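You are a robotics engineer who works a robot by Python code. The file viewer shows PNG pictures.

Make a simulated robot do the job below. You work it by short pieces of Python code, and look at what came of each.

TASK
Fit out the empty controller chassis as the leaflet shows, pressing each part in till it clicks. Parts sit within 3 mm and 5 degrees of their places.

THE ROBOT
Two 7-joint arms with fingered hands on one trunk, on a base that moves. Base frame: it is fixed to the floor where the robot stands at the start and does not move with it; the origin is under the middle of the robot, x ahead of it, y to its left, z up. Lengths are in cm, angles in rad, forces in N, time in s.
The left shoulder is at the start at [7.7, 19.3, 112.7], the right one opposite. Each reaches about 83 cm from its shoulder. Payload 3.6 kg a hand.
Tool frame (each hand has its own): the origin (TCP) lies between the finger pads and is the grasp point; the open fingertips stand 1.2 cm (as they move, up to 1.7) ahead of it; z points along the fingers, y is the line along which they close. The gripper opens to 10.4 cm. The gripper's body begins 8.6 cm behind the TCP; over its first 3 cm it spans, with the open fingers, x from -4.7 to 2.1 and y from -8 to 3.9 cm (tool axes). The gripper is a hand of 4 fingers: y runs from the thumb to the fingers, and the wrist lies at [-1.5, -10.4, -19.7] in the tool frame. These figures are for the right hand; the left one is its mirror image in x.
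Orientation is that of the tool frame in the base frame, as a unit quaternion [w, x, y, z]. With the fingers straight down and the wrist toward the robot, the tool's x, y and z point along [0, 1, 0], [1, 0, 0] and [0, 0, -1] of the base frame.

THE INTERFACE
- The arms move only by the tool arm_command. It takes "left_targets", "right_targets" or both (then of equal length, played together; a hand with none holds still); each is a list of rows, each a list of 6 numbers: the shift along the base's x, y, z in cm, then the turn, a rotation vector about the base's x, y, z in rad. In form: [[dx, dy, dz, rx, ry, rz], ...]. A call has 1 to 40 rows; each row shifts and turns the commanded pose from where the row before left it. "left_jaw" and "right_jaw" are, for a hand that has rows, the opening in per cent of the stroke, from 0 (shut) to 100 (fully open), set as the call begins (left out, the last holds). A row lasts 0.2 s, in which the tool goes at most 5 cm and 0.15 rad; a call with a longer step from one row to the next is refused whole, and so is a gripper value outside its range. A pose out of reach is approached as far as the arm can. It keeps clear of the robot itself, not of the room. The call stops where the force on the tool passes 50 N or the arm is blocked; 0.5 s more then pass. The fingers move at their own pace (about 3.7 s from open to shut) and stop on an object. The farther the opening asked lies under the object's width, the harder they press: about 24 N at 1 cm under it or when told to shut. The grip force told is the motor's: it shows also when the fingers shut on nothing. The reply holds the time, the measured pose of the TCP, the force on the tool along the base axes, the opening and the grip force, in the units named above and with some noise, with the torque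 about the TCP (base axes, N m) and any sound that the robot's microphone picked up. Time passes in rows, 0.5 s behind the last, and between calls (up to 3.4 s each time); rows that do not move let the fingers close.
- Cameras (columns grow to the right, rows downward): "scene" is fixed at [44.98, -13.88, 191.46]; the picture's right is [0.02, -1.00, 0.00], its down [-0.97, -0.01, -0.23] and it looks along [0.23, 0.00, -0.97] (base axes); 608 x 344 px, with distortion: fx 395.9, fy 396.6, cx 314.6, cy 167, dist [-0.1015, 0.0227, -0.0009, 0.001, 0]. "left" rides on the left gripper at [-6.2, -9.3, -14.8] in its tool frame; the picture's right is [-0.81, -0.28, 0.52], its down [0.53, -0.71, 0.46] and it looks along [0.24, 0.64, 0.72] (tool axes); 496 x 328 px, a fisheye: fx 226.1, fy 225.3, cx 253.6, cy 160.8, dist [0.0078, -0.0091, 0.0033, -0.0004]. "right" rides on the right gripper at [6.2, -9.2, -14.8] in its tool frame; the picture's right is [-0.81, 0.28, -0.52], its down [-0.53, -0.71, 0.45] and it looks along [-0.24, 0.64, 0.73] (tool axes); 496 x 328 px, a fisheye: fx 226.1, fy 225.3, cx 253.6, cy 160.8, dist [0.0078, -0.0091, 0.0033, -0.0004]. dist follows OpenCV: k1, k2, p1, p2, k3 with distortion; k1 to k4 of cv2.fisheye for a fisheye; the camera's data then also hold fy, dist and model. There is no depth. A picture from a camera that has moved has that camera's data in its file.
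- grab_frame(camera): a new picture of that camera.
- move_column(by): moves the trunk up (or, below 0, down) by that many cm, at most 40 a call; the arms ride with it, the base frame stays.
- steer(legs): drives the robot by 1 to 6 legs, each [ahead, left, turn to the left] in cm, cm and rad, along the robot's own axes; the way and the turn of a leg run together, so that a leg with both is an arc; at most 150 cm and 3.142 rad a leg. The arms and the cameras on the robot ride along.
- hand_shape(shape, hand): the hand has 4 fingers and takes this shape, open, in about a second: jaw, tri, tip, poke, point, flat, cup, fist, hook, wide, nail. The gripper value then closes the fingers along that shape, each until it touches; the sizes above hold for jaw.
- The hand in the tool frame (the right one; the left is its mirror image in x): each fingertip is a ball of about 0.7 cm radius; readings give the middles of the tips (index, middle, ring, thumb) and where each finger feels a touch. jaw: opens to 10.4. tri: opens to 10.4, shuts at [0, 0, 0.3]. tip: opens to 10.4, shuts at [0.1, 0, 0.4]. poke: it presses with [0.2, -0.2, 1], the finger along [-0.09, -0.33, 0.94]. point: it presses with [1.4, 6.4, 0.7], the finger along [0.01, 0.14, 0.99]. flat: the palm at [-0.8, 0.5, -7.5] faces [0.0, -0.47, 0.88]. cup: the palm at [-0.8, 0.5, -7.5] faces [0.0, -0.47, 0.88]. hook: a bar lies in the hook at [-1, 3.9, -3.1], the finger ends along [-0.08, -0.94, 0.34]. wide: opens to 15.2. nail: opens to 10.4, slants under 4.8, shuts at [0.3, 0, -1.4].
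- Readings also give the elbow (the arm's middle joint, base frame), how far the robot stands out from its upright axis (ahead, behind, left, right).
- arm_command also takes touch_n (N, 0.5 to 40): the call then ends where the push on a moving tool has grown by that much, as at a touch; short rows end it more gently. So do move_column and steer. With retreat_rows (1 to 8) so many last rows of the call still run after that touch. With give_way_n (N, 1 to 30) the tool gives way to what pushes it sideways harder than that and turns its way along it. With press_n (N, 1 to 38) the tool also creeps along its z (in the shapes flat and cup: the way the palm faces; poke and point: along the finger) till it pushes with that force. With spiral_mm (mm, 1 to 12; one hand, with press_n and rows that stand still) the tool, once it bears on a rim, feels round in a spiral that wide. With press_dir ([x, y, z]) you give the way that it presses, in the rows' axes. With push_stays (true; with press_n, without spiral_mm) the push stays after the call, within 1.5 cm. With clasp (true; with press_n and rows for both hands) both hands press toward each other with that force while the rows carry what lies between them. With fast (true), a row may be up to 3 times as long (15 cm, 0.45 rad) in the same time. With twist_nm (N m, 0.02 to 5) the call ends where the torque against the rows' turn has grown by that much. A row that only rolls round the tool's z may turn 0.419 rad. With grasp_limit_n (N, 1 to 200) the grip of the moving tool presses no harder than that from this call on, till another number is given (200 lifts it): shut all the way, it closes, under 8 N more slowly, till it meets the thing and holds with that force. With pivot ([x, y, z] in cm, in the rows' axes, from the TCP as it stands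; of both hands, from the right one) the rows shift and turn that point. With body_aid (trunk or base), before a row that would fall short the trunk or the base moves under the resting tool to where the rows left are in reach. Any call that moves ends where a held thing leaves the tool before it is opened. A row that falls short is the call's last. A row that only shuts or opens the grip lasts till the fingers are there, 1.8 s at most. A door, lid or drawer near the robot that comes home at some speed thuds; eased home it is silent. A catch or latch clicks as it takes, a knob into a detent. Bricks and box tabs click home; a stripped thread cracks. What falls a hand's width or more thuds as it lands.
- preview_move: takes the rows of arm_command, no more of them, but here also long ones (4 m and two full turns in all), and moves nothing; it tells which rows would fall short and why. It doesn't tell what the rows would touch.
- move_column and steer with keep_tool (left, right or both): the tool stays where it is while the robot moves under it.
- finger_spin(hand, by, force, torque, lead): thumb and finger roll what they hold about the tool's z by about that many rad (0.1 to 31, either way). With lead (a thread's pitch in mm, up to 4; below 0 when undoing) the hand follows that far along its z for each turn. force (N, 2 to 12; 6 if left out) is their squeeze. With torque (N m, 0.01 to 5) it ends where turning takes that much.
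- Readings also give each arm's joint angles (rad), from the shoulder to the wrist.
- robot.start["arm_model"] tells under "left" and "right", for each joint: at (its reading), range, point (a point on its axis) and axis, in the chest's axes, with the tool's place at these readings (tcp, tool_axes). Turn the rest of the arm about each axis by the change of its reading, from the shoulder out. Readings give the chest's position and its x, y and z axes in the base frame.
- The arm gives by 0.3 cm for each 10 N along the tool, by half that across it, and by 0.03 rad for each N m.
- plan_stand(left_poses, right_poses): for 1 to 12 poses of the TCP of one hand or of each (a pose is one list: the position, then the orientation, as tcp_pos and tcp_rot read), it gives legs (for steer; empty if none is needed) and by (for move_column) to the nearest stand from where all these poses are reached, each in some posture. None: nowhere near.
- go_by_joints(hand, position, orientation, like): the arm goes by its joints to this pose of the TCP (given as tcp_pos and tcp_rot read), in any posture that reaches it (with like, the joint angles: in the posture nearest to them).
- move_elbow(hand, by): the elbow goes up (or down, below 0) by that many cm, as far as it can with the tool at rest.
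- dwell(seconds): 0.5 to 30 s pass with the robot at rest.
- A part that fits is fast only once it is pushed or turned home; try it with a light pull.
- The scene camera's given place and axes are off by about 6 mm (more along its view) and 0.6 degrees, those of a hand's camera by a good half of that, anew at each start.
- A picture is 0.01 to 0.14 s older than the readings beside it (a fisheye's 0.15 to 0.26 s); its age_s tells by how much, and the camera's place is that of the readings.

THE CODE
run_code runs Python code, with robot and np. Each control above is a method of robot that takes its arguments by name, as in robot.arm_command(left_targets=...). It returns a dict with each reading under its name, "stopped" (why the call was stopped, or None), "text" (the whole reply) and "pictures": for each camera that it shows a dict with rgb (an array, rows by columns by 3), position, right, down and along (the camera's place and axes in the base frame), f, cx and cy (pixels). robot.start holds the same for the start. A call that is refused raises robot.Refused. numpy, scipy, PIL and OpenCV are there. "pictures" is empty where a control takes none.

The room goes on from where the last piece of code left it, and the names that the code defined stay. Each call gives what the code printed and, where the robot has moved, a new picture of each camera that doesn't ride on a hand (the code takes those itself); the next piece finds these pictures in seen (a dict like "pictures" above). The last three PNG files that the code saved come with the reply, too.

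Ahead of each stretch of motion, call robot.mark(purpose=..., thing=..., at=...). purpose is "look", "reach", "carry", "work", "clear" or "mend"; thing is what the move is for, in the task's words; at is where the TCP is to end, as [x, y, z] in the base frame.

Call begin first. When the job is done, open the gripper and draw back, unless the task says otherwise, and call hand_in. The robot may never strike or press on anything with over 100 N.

Request:
begin()

```text
The code runs in /workdir/runs/start0.
time_s: 0.0
left_tcp_pos: [54.88, 16.32, 112.94]
left_tcp_rot: [0.0, 0.707, 0.707, 0.0]
left_force: [0.8, -0.2, 0.2]
left_torque: [-0.02, 0.02, 0.01]
left_opening: 10.37
left_gripper_force: 0.0
left_shape: jaw
left_fingertips: [[-0.66, 5.83, 0.3], [1.08, 5.88, 0.42], [2.8, 6.02, -0.05], [0.05, -5.88, 0.19]]
left_joint angles: [1.997, 0.599, -0.702, 1.803, 1.005, -2.011, 0.799]
left_elbow: [34.55, 35.27, 111.93]
right_tcp_pos: [39.59, -26.69, 122.58]
right_tcp_rot: [0.0, 0.707, 0.707, 0.001]
right_force: [1.0, 0.1, 0.2]
right_torque: [0.0, 0.02, 0.02]
right_opening: 10.4
right_gripper_force: 0.0
right_shape: jaw
right_fingertips: [[0.62, 5.79, 0.37], [-1.06, 5.91, 0.4], [-2.78, 5.87, 0.0], [-0.02, -5.89, 0.26]]
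right_joint angles: [0.62, 2.119, 0.677, 1.99, -1.14, 1.421, -2.431]
right_elbow: [8.87, -45.08, 130.7]
trunk travel left (down, up): [-36.0, 17.6]
robot x, y, heading: [-0.28, -0.58, -0.001]
stands out: [62.5, 27.0, 43.1, 52.7]
chest position: [5.95, -0.05, 113.86]
chest axes: [[0.857, 0.0, -0.5153], [0.0, 1.0, 0.0], [0.5153, 0.0, 0.857]]
at 0 s; pictures: scene
```

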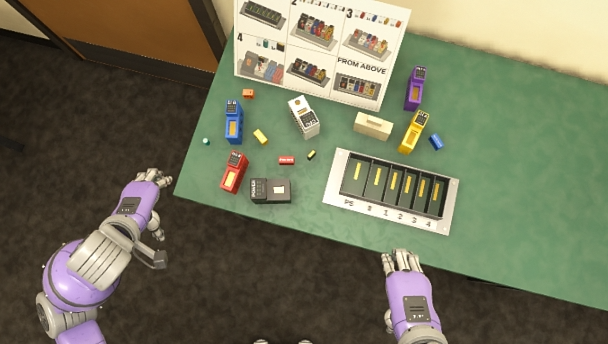

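```python
import cv2, json
from PIL import Image
print(robot.start.keys())
print(robot.start['arm_model'])
def save(p,name,s=3,crop=None):
    im=p['rgb'] if isinstance(p,dict) else p
    if crop is not None:
        x0,y0,x1,y1=crop; im=im[y0:y1,x0:x1]
    im=cv2.resize(im,None,fx=s,fy=s,interpolation=cv2.INTER_CUBIC)
    Image.fromarray(im).save(name)
r=robot.grab_frame(camera='scene'); print(r.keys())
sc=r['pictures']['scene']; print({k:v for k,v in sc.items() if k!='rgb'})
save(sc,'scene.png',3)
for c in ['left','right']:
    p=robot.grab_frame(camera=c)['pictures'][c]; save(p,c+'.png',2);print({k:v for k,v in p.items() if k!='rgb'})
```

```text
dict_keys(['stopped', 'text', 'time_s', 'left_tcp_pos', 'left_tcp_rot', 'left_force', 'left_torque', 'left_opening', 'left_gripper_force', 'left_shape', 'left_fingertips', 'left_joint angles', 'left_elbow', 'right_tcp_pos', 'right_tcp_rot', 'right_force', 'right_torque', 'right_opening', 'right_gripper_force', 'right_shape', 'right_fingertips', 'right_joint angles', 'right_elbow', 'trunk travel left (down, up)', 'robot x, y, heading', 'stands out', 'chest position', 'chest axes', 'pictures', 'arm_model'])
{'left': {'at': [1.99683, 0.59952, -0.70145, 1.80345, 1.00601, -2.0101, 0.79901], 'range': [[-1.15192, 2.96706], [-0.40143, 2.56563], [-2.56563, 2.56563], [0.03491, 2.51327], [-2.86234, 2.86234], [-2.00713, 2.00713], [-3.00197, 3.00197]], 'point': [[2.0, 12.46, 0.0], [2.0, 19.26, 0.0], [9.04, 24.54, 3.19], [25.5, 35.31, 13.11], [26.19, 30.57, 21.51], [23.1, 17.87, 36.09], [28.2, 17.87, 34.03]], 'axis': [[0.0, -1.0, 0.0], [-0.4132, 0.0, 0.9106], [-0.7519, -0.5642, -0.3412], [0.6591, -0.6307, -0.4096], [0.1579, 0.6486, -0.7446], [-0.2683, -0.6975, -0.6645], [-0.9273, -0.0001, 0.3744]], 'slides': [False, False, False, False, False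, False, False], 'tcp': [42.21, 16.37, 24.57], 'tool_axes': [[-0.0001, 1.0, -0.0001], [0.8571, 0.0001, 0.5152], [0.5152, 0.0, -0.8571]]}, 'right': {'at': [0.61924, 2.11866, 0.67736, 1.98898, -1.13953, 1.4207, -2.43037], 'range': [[-1.15192, 2.96706], [-0.40143, 2.56563], [-2.56563, 2.56563], [0.03491, 2.51327], [-2.86234, 2.86234], [-2.00713, 2.00713], [-3.00197, 3.00197]], 'point': [[2.0, -12.46, 0.0], [2.0, -19.26, 0.0], [-0.83, -27.25, 3.97], [-6.49, -44.94, 15.82], [-3.05, -40.89, 23.9], [5.15, -28.25, 36.41], [10.25, -28.26, 34.36]], 'axis': [[0.0, -1.0, 0.0], [-0.8143, 0.0, -0.5804], [-0.3023, -0.8536, 0.4242], [-0.8965, 0.4059, 0.1778], [0.4188, 0.6451, 0.6391], [-0.2433, 0.7578, -0.6054], [0.9276, -0.0005, -0.3735]], 'slides': [False, False, False, False, False, False, False], 'tcp': [24.28, -26.76, 24.91], 'tool_axes': [[0.0006, 1.0, 0.0001], [0.8566, -0.0006, 0.5161], [0.5161, -0.0002, -0.8566]]}}
dict_keys(['stopped', 'text', 'taken', 'pictures'])
{'position': array([ 44.98, -13.88, 191.46]), 'right': array([ 0.0152, -0.9999,  0.    ]), 'down': array([-0.9739, -0.0148, -0.2267]), 'along': array([ 0.2267,  0.0034, -0.974 ]), 'f': 395.9, 'cx': 314.6, 'cy': 167.0, 'fy': 396.6, 'dist': array([-0.1015,  0.0227, -0.0009,  0.001 ,  0.    ]), 'model': 'radial', 'age_s': 0.033}
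{'position': array([ 45.56,  10.18, 127.8 ]), 'right': array([-0.2763, -0.8104, -0.5166]), 'down': array([-0.7131,  0.5332, -0.4552]), 'along': array([ 0.6444,  0.2426, -0.7252]), 'f': 226.1, 'cx': 253.6, 'cy': 160.8, 'fy': 225.3, 'dist': array([ 0.0078, -0.0091,  0.0033, -0.0004]), 'model': 'fisheye', 'age_s': 0.242}
{'position': array([ 30.5 , -20.52, 137.37]), 'right': array([ 0.2739, -0.8106,  0.5176]), 'down': array([-0.7133, -0.5323, -0.4561]), 'along': array([ 0.6452, -0.2443, -0.7239]), 'f': 226.1, 'cx': 253.6, 'cy': 160.8, 'fy': 225.3, 'dist': array([ 0.0078, -0.0091,  0.0033, -0.0004]), 'model': 'fisheye', 'age_s': 0.208}
at 0 s; pictures: scene.png, left.png, right.png
```

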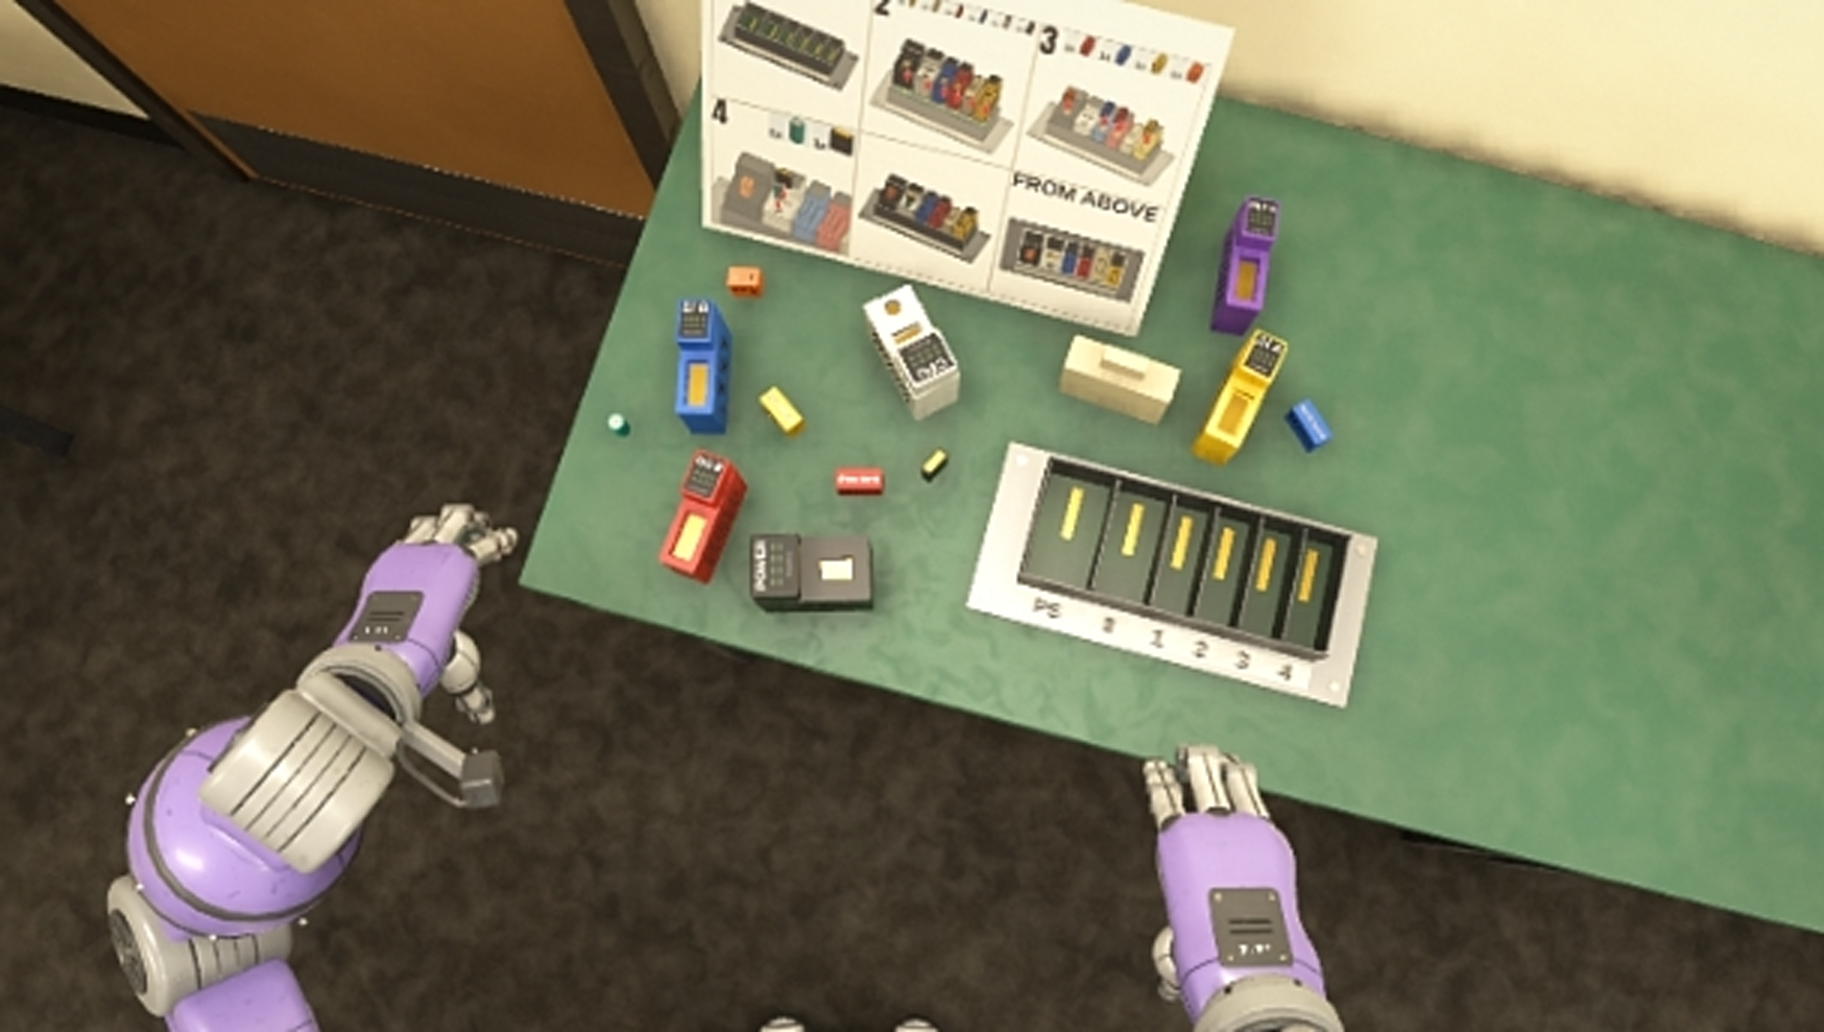

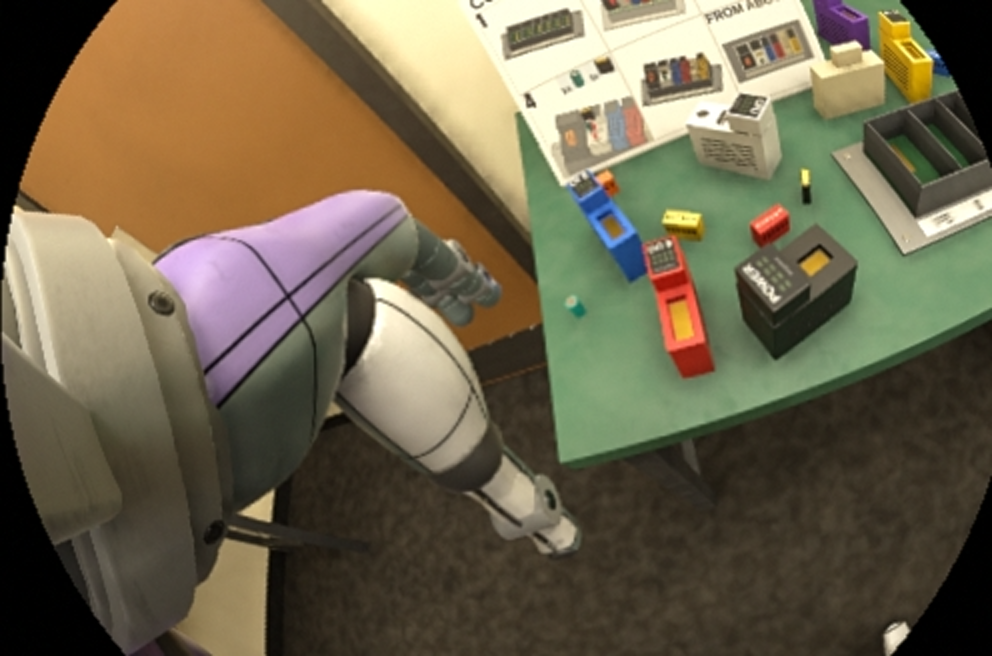

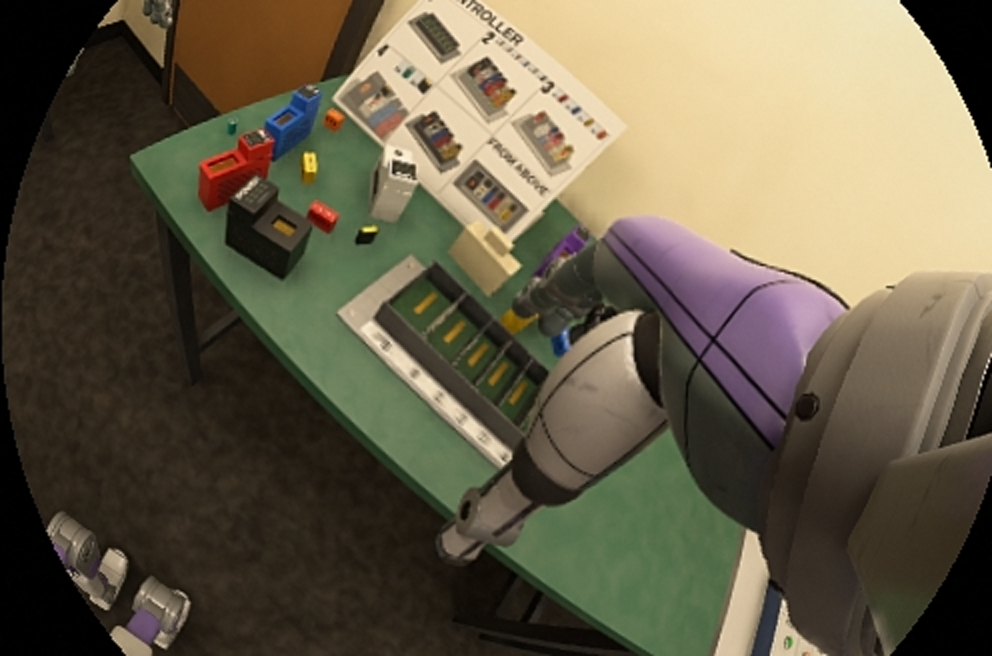

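```python
def grab(c,n=1):
    ps=[robot.grab_frame(camera=c)['pictures'][c] for i in range(n)]
    p=dict(ps[-1]); 
    p['rgb']=np.clip(np.mean([q['rgb'].astype(float) for q in ps],0)+.5,0,255).astype(np.uint8)
    for k in ['position','right','down','along']:
        p[k]=np.mean([q[k] for q in ps],0)
    return p
S0=grab('scene',12); L0=grab('left',8); R0=grab('right',8)
def save(p,name,s=3,crop=None):
    im=p['rgb'] if isinstance(p,dict) else p
    if crop is not None:
        x0,y0,x1,y1=crop; im=im[y0:y1,x0:x1]
    im=cv2.resize(im,None,fx=s,fy=s,interpolation=cv2.INTER_LANCZOS4)
    Image.fromarray(im).save(name)
save(S0,'a.png',8,(225,0,420,120))
save(L0,'b.png',6,(225,0,440,120))
save(R0,'c.png',8,(160,0,330,130))
```

```text
at 0 s; pictures: a.png, b.png, c.png
```

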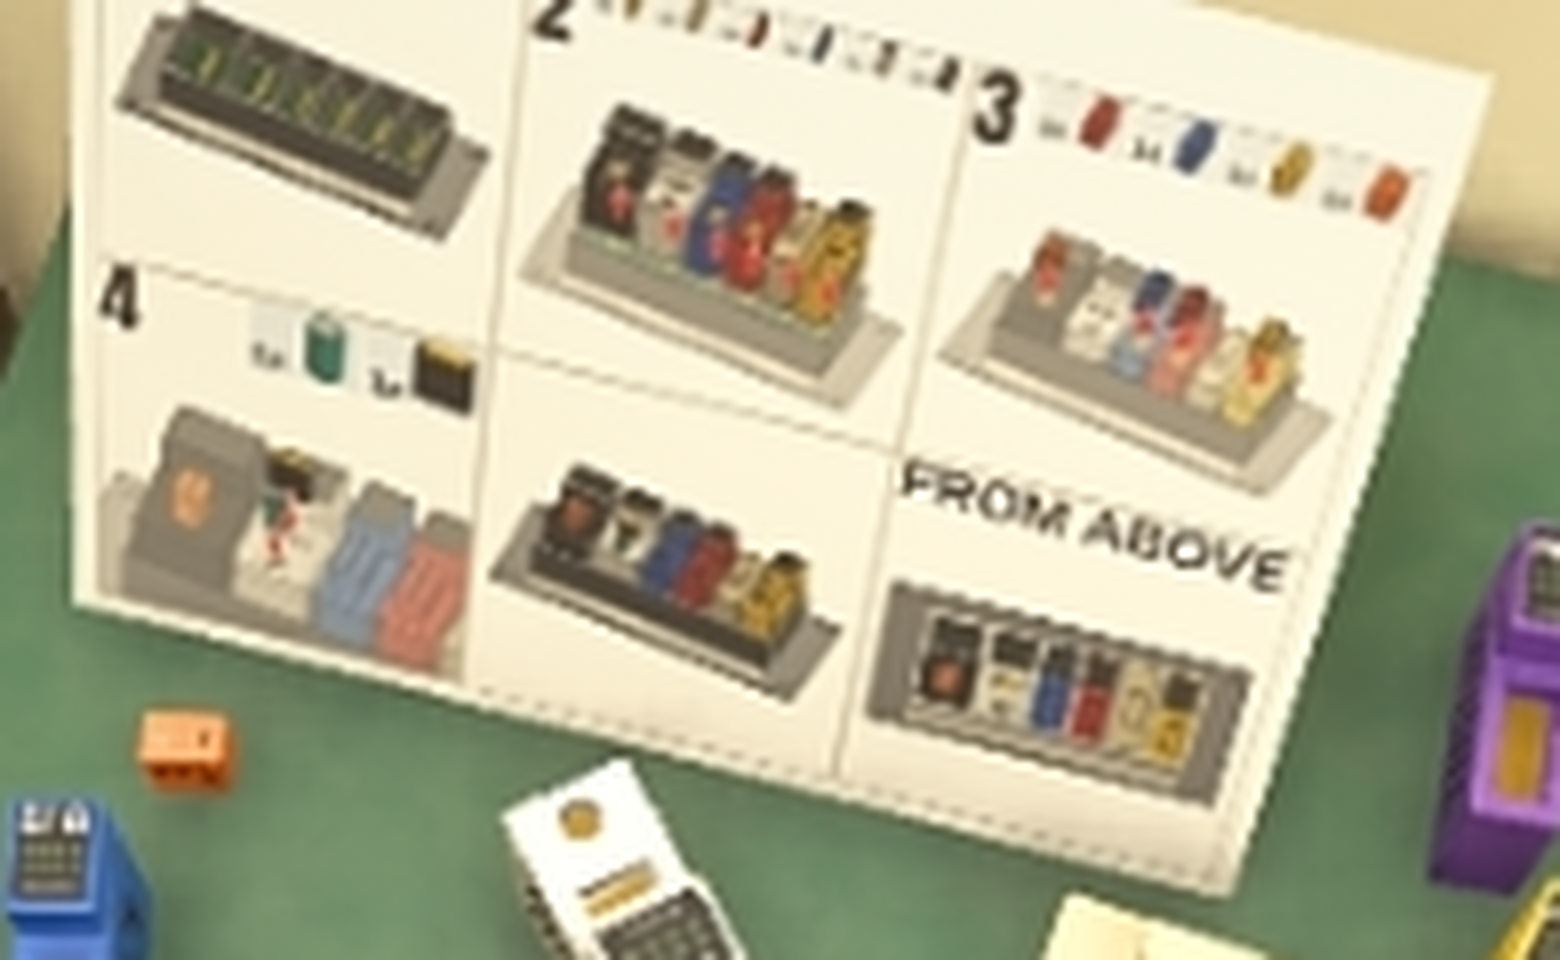

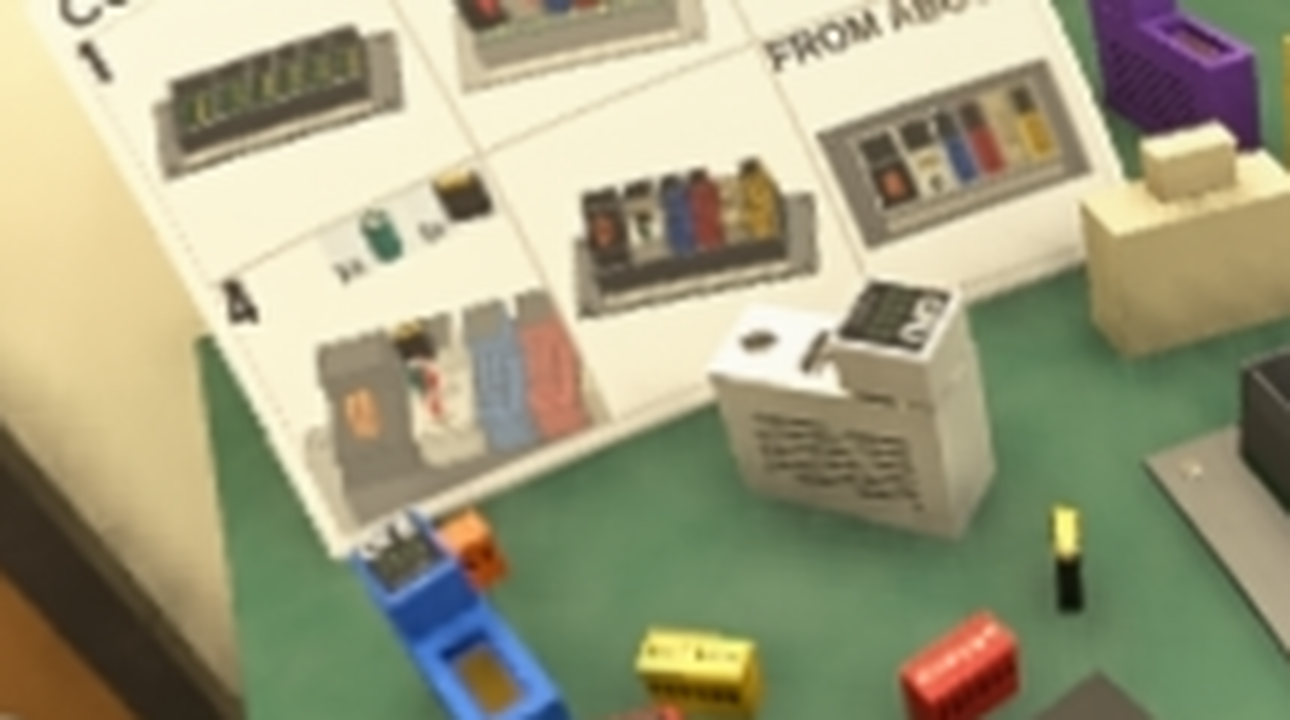

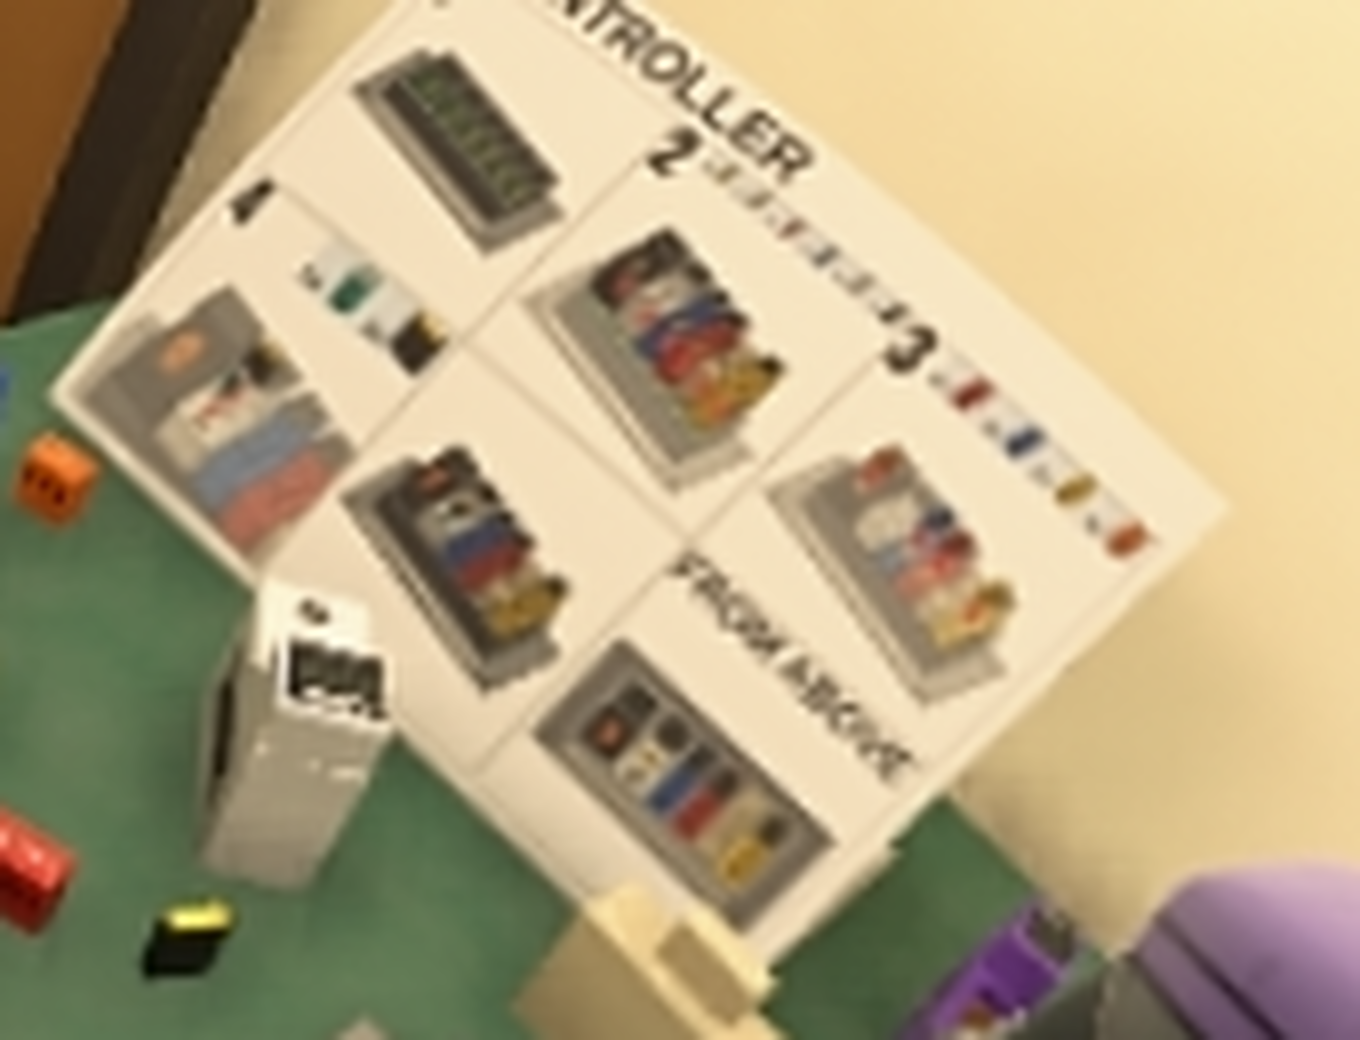

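```python
from scipy.spatial.transform import Rotation as Rot
from scipy.optimize import least_squares
np.set_printoptions(precision=3,suppress=True,linewidth=150)
def camR(p): return np.array([p['right'],p['down'],p['along']],float)
def proj(p,X):
    X=np.atleast_2d(np.array(X,float)); Y=(X-p['position'])@camR(p).T
    d=p['dist']
    if p['model']=='fisheye':
        r=np.hypot(Y[:,0],Y[:,1]); th=np.arctan2(r,Y[:,2])
        td=th*(1+d[0]*th**2+d[1]*th**4+d[2]*th**6+d[3]*th**8)
        x=Y[:,0]/np.maximum(r,1e-9)*td; y=Y[:,1]/np.maximum(r,1e-9)*td
    else:
        a=Y[:,0]/Y[:,2]; b=Y[:,1]/Y[:,2]; r2=a*a+b*b
        k=1+d[0]*r2+d[1]*r2**2+d[4]*r2**3
        x=a*k+2*d[2]*a*b+d[3]*(r2+2*a*a); y=b*k+d[2]*(r2+2*b*b)+2*d[3]*a*b
    return np.c_[p['f']*x+p['cx'],p['fy']*y+p['cy']]
def ray(p,uv):
    uv=np.atleast_2d(np.array(uv,float))
    x=(uv[:,0]-p['cx'])/p['f']; y=(uv[:,1]-p['cy'])/p['fy']; d=p['dist']
    if p['model']=='fisheye':
        td=np.hypot(x,y); th=td.copy()
        for i in range(15): th=td/(1+d[0]*th**2+d[1]*th**4+d[2]*th**6+d[3]*th**8)
        v=np.c_[x/np.maximum(td,1e-9)*np.sin(th),y/np.maximum(td,1e-9)*np.sin(th),np.cos(th)]
    else:
        a=x.copy(); b=y.copy()
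        for i in range(25):
            r2=a*a+b*b;k=1+d[0]*r2+d[1]*r2**2+d[4]*r2**3
            a,b=(x-2*d[2]*a*b-d[3]*(r2+2*a*a))/k,(y-d[2]*(r2+2*b*b)-2*d[3]*a*b)/k
        v=np.c_[a,b,np.ones_like(a)]; v/=np.linalg.norm(v,axis=1)[:,None]
    return v@camR(p)
def onz(p,uv,z):
    v=ray(p,uv); t=(z-p['position'][2])/v[:,2]
    return p['position']+v*t[:,None]
def tri(obs):
    A=np.zeros((3,3));b=np.zeros(3)
    for p,uv in obs:
        v=ray(p,uv)[0]; M=np.eye(3)-np.outer(v,v); A+=M; b+=M@p['position']
    X=np.linalg.solve(A,b)
    return X,[ (proj(p,X)[0]-np.array(uv)).round(1).tolist() for p,uv in obs]
def view(p,name,s,crop,lines=None,pts=None,grid=10,gamma=1.0):
    x0,y0,x1,y1=crop; im=p['rgb'][y0:y1,x0:x1]
    if gamma!=1: im=(255*(im/255.)**gamma).astype(np.uint8)
    im=cv2.resize(im,None,fx=s,fy=s,interpolation=cv2.INTER_CUBIC).copy()
    T=lambda uv:(np.array(uv)-[x0,y0]+.5)*s-.5
    if grid:
        for x in range((x0//grid+1)*grid,x1,grid):
            u=int(round(T([x,0])[0])); cv2.line(im,(u,0),(u,8),(255,255,255),1); cv2.putText(im,str(x),(u-13,22),0,.42,(0,255,255),1,cv2.LINE_AA)
            for y in range((y0//grid+1)*grid,y1,grid):
                v=int(round(T([0,y])[1])); cv2.circle(im,(u,v),1,(0,255,255),-1)
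        for y in range((y0//grid+1)*grid,y1,grid):
            v=int(round(T([0,y])[1])); cv2.line(im,(0,v),(8,v),(255,255,255),1); cv2.putText(im,str(y),(10,v+4),0,.42,(0,255,255),1,cv2.LINE_AA)
    if lines is not None:
        for a,b in lines:
            P=T(proj(p,np.linspace(a,b,8)))
            cv2.polylines(im,[np.round(P*16).astype(np.int32)],False,(255,0,255),1,cv2.LINE_AA,4)
    if pts is not None:
        for q in T(proj(p,pts)): cv2.drawMarker(im,tuple(int(round(v)) for v in q),(255,0,255),cv2.MARKER_CROSS,10,1)
    if name: Image.fromarray(im).save(name)
    return im
view(S0,'a.png',10,(195,80,335,215))
view(S0,'b.png',9,(310,130,475,245))
view(S0,'c.png',11,(345,58,455,160))
```

```text
at 0 s; pictures: a.png, b.png, c.png
```

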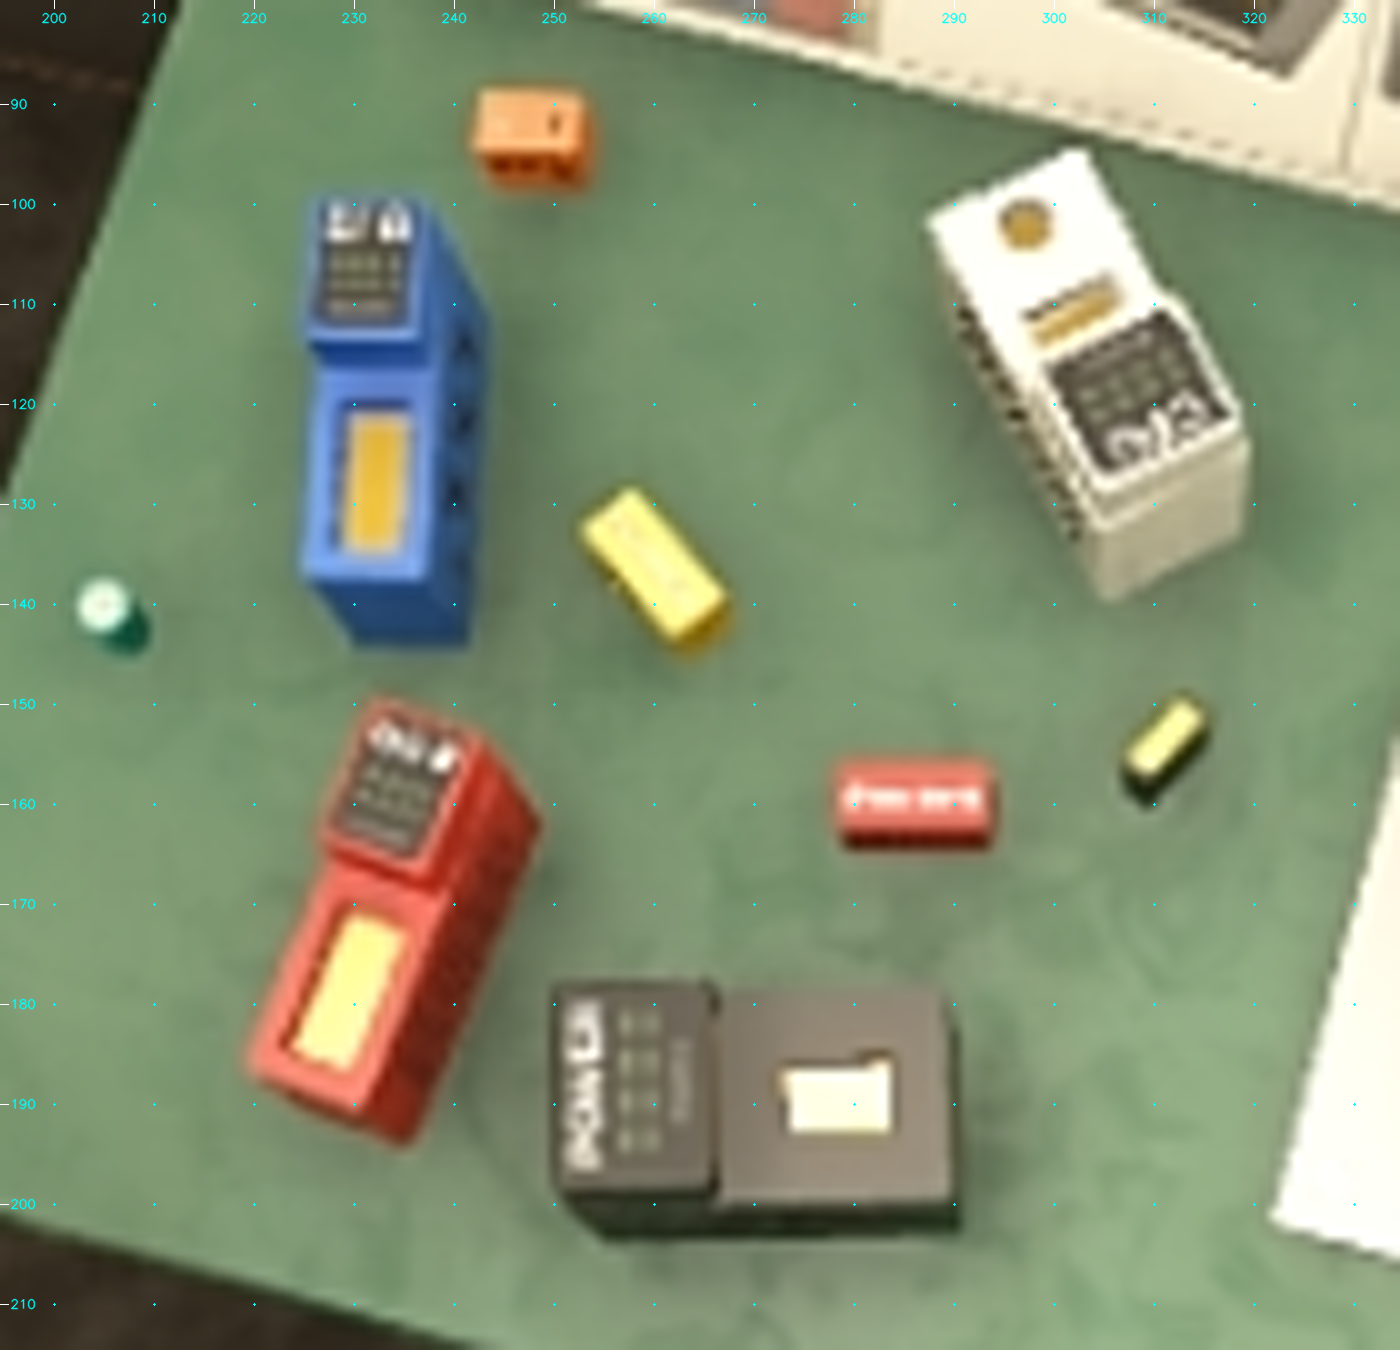

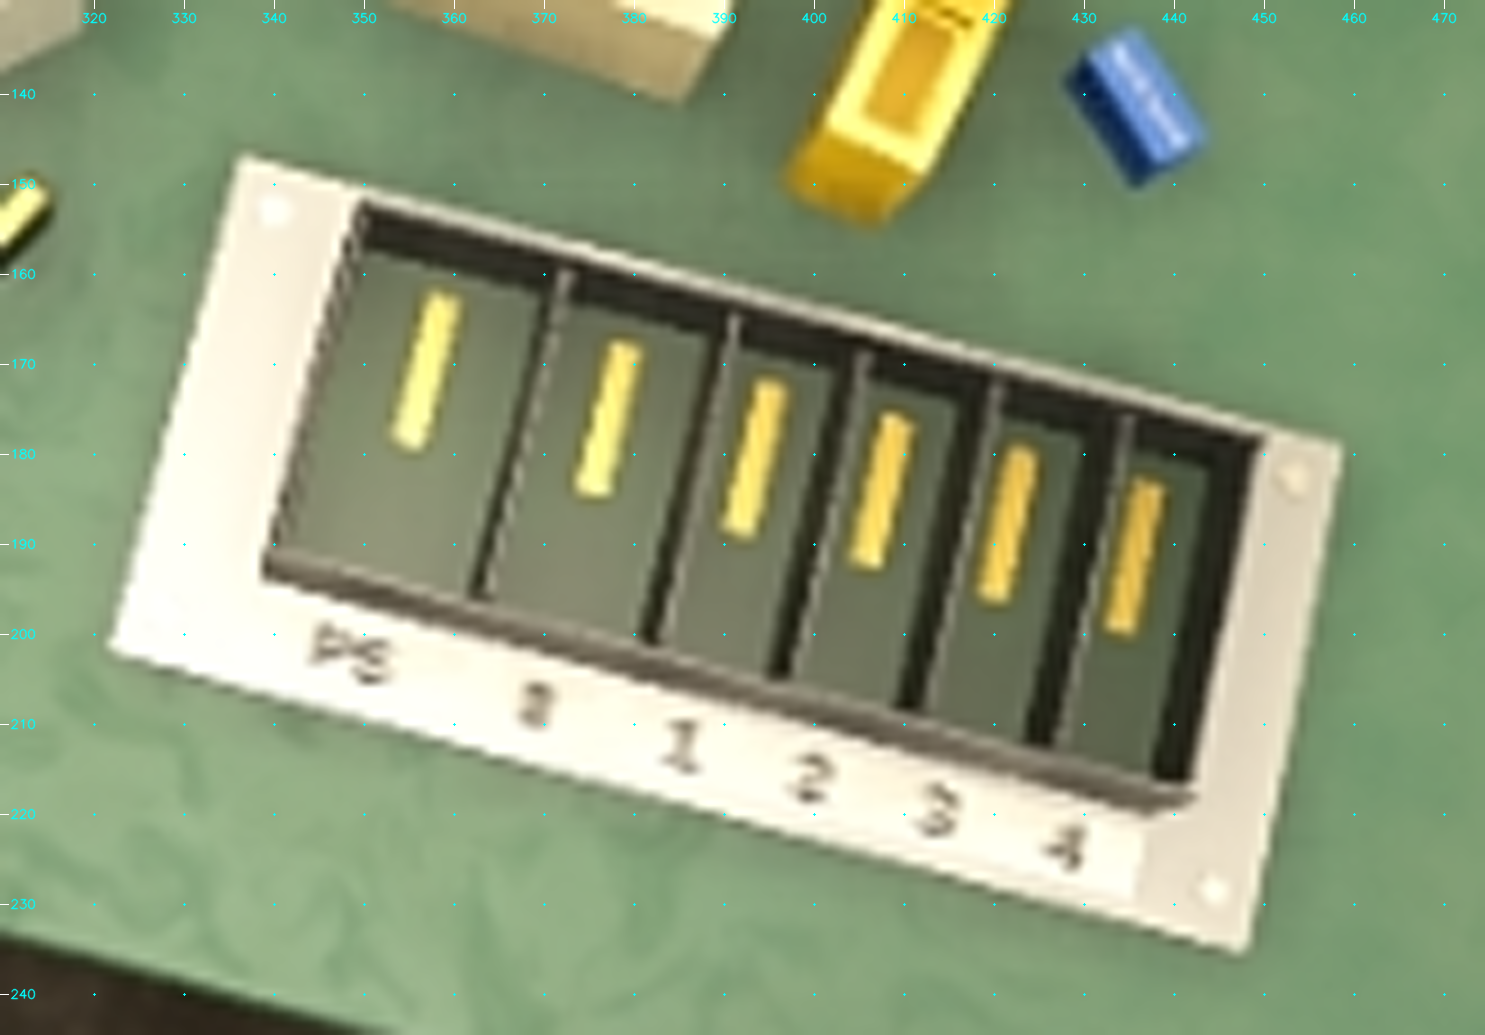

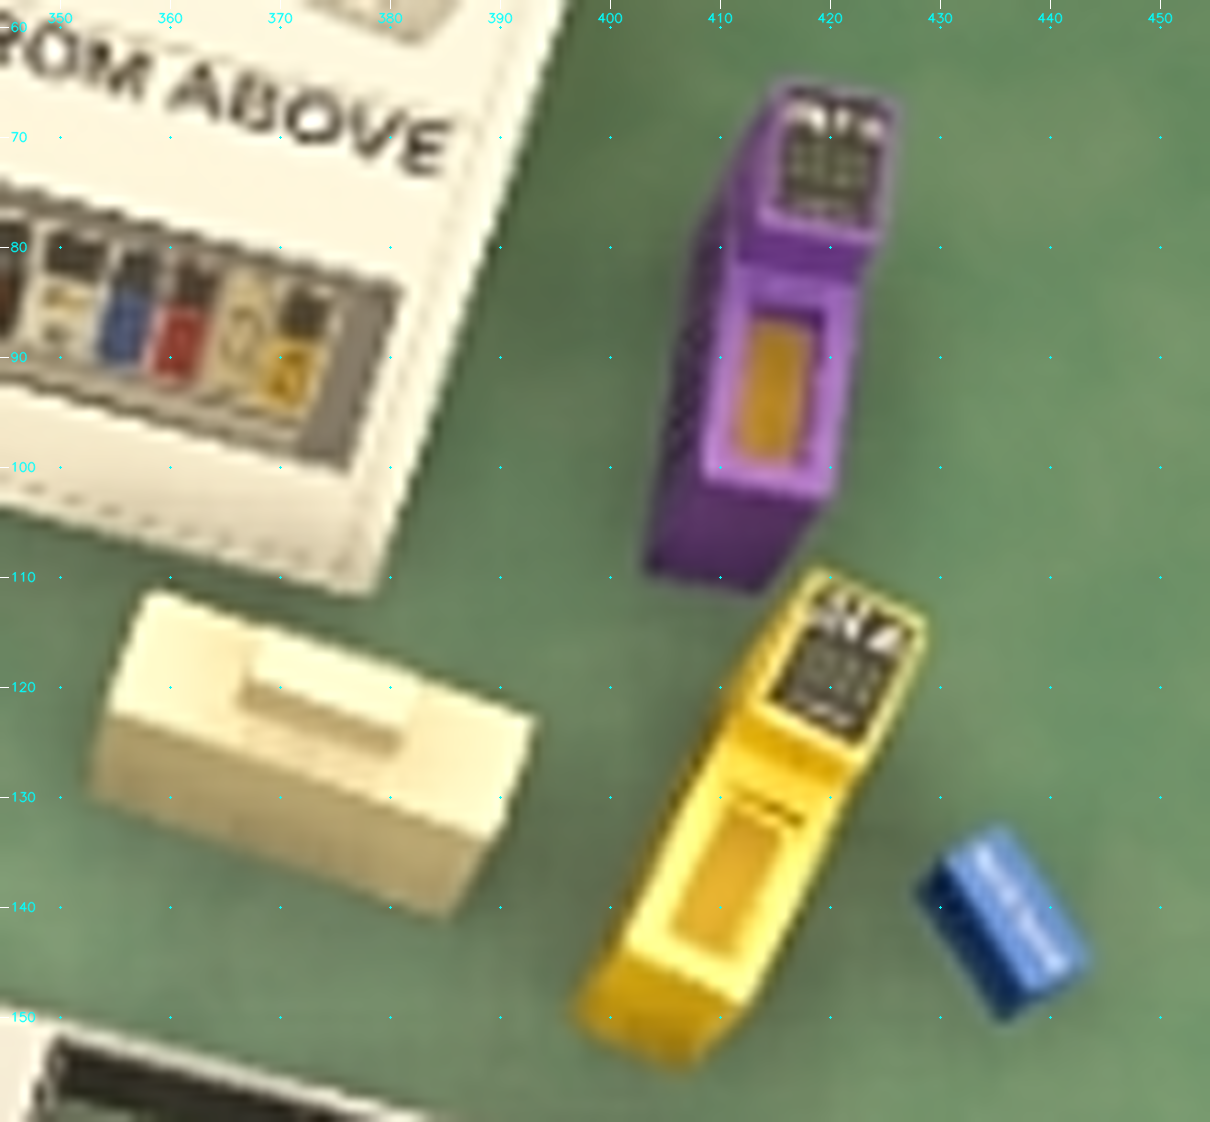

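```python
view(L0,'a.png',8,(270,70,440,240))
view(L0,'b.png',9,(335,0,496,135))
view(R0,'c.png',7,(60,35,295,240))
```

```text
at 0 s; pictures: a.png, b.png, c.png
```

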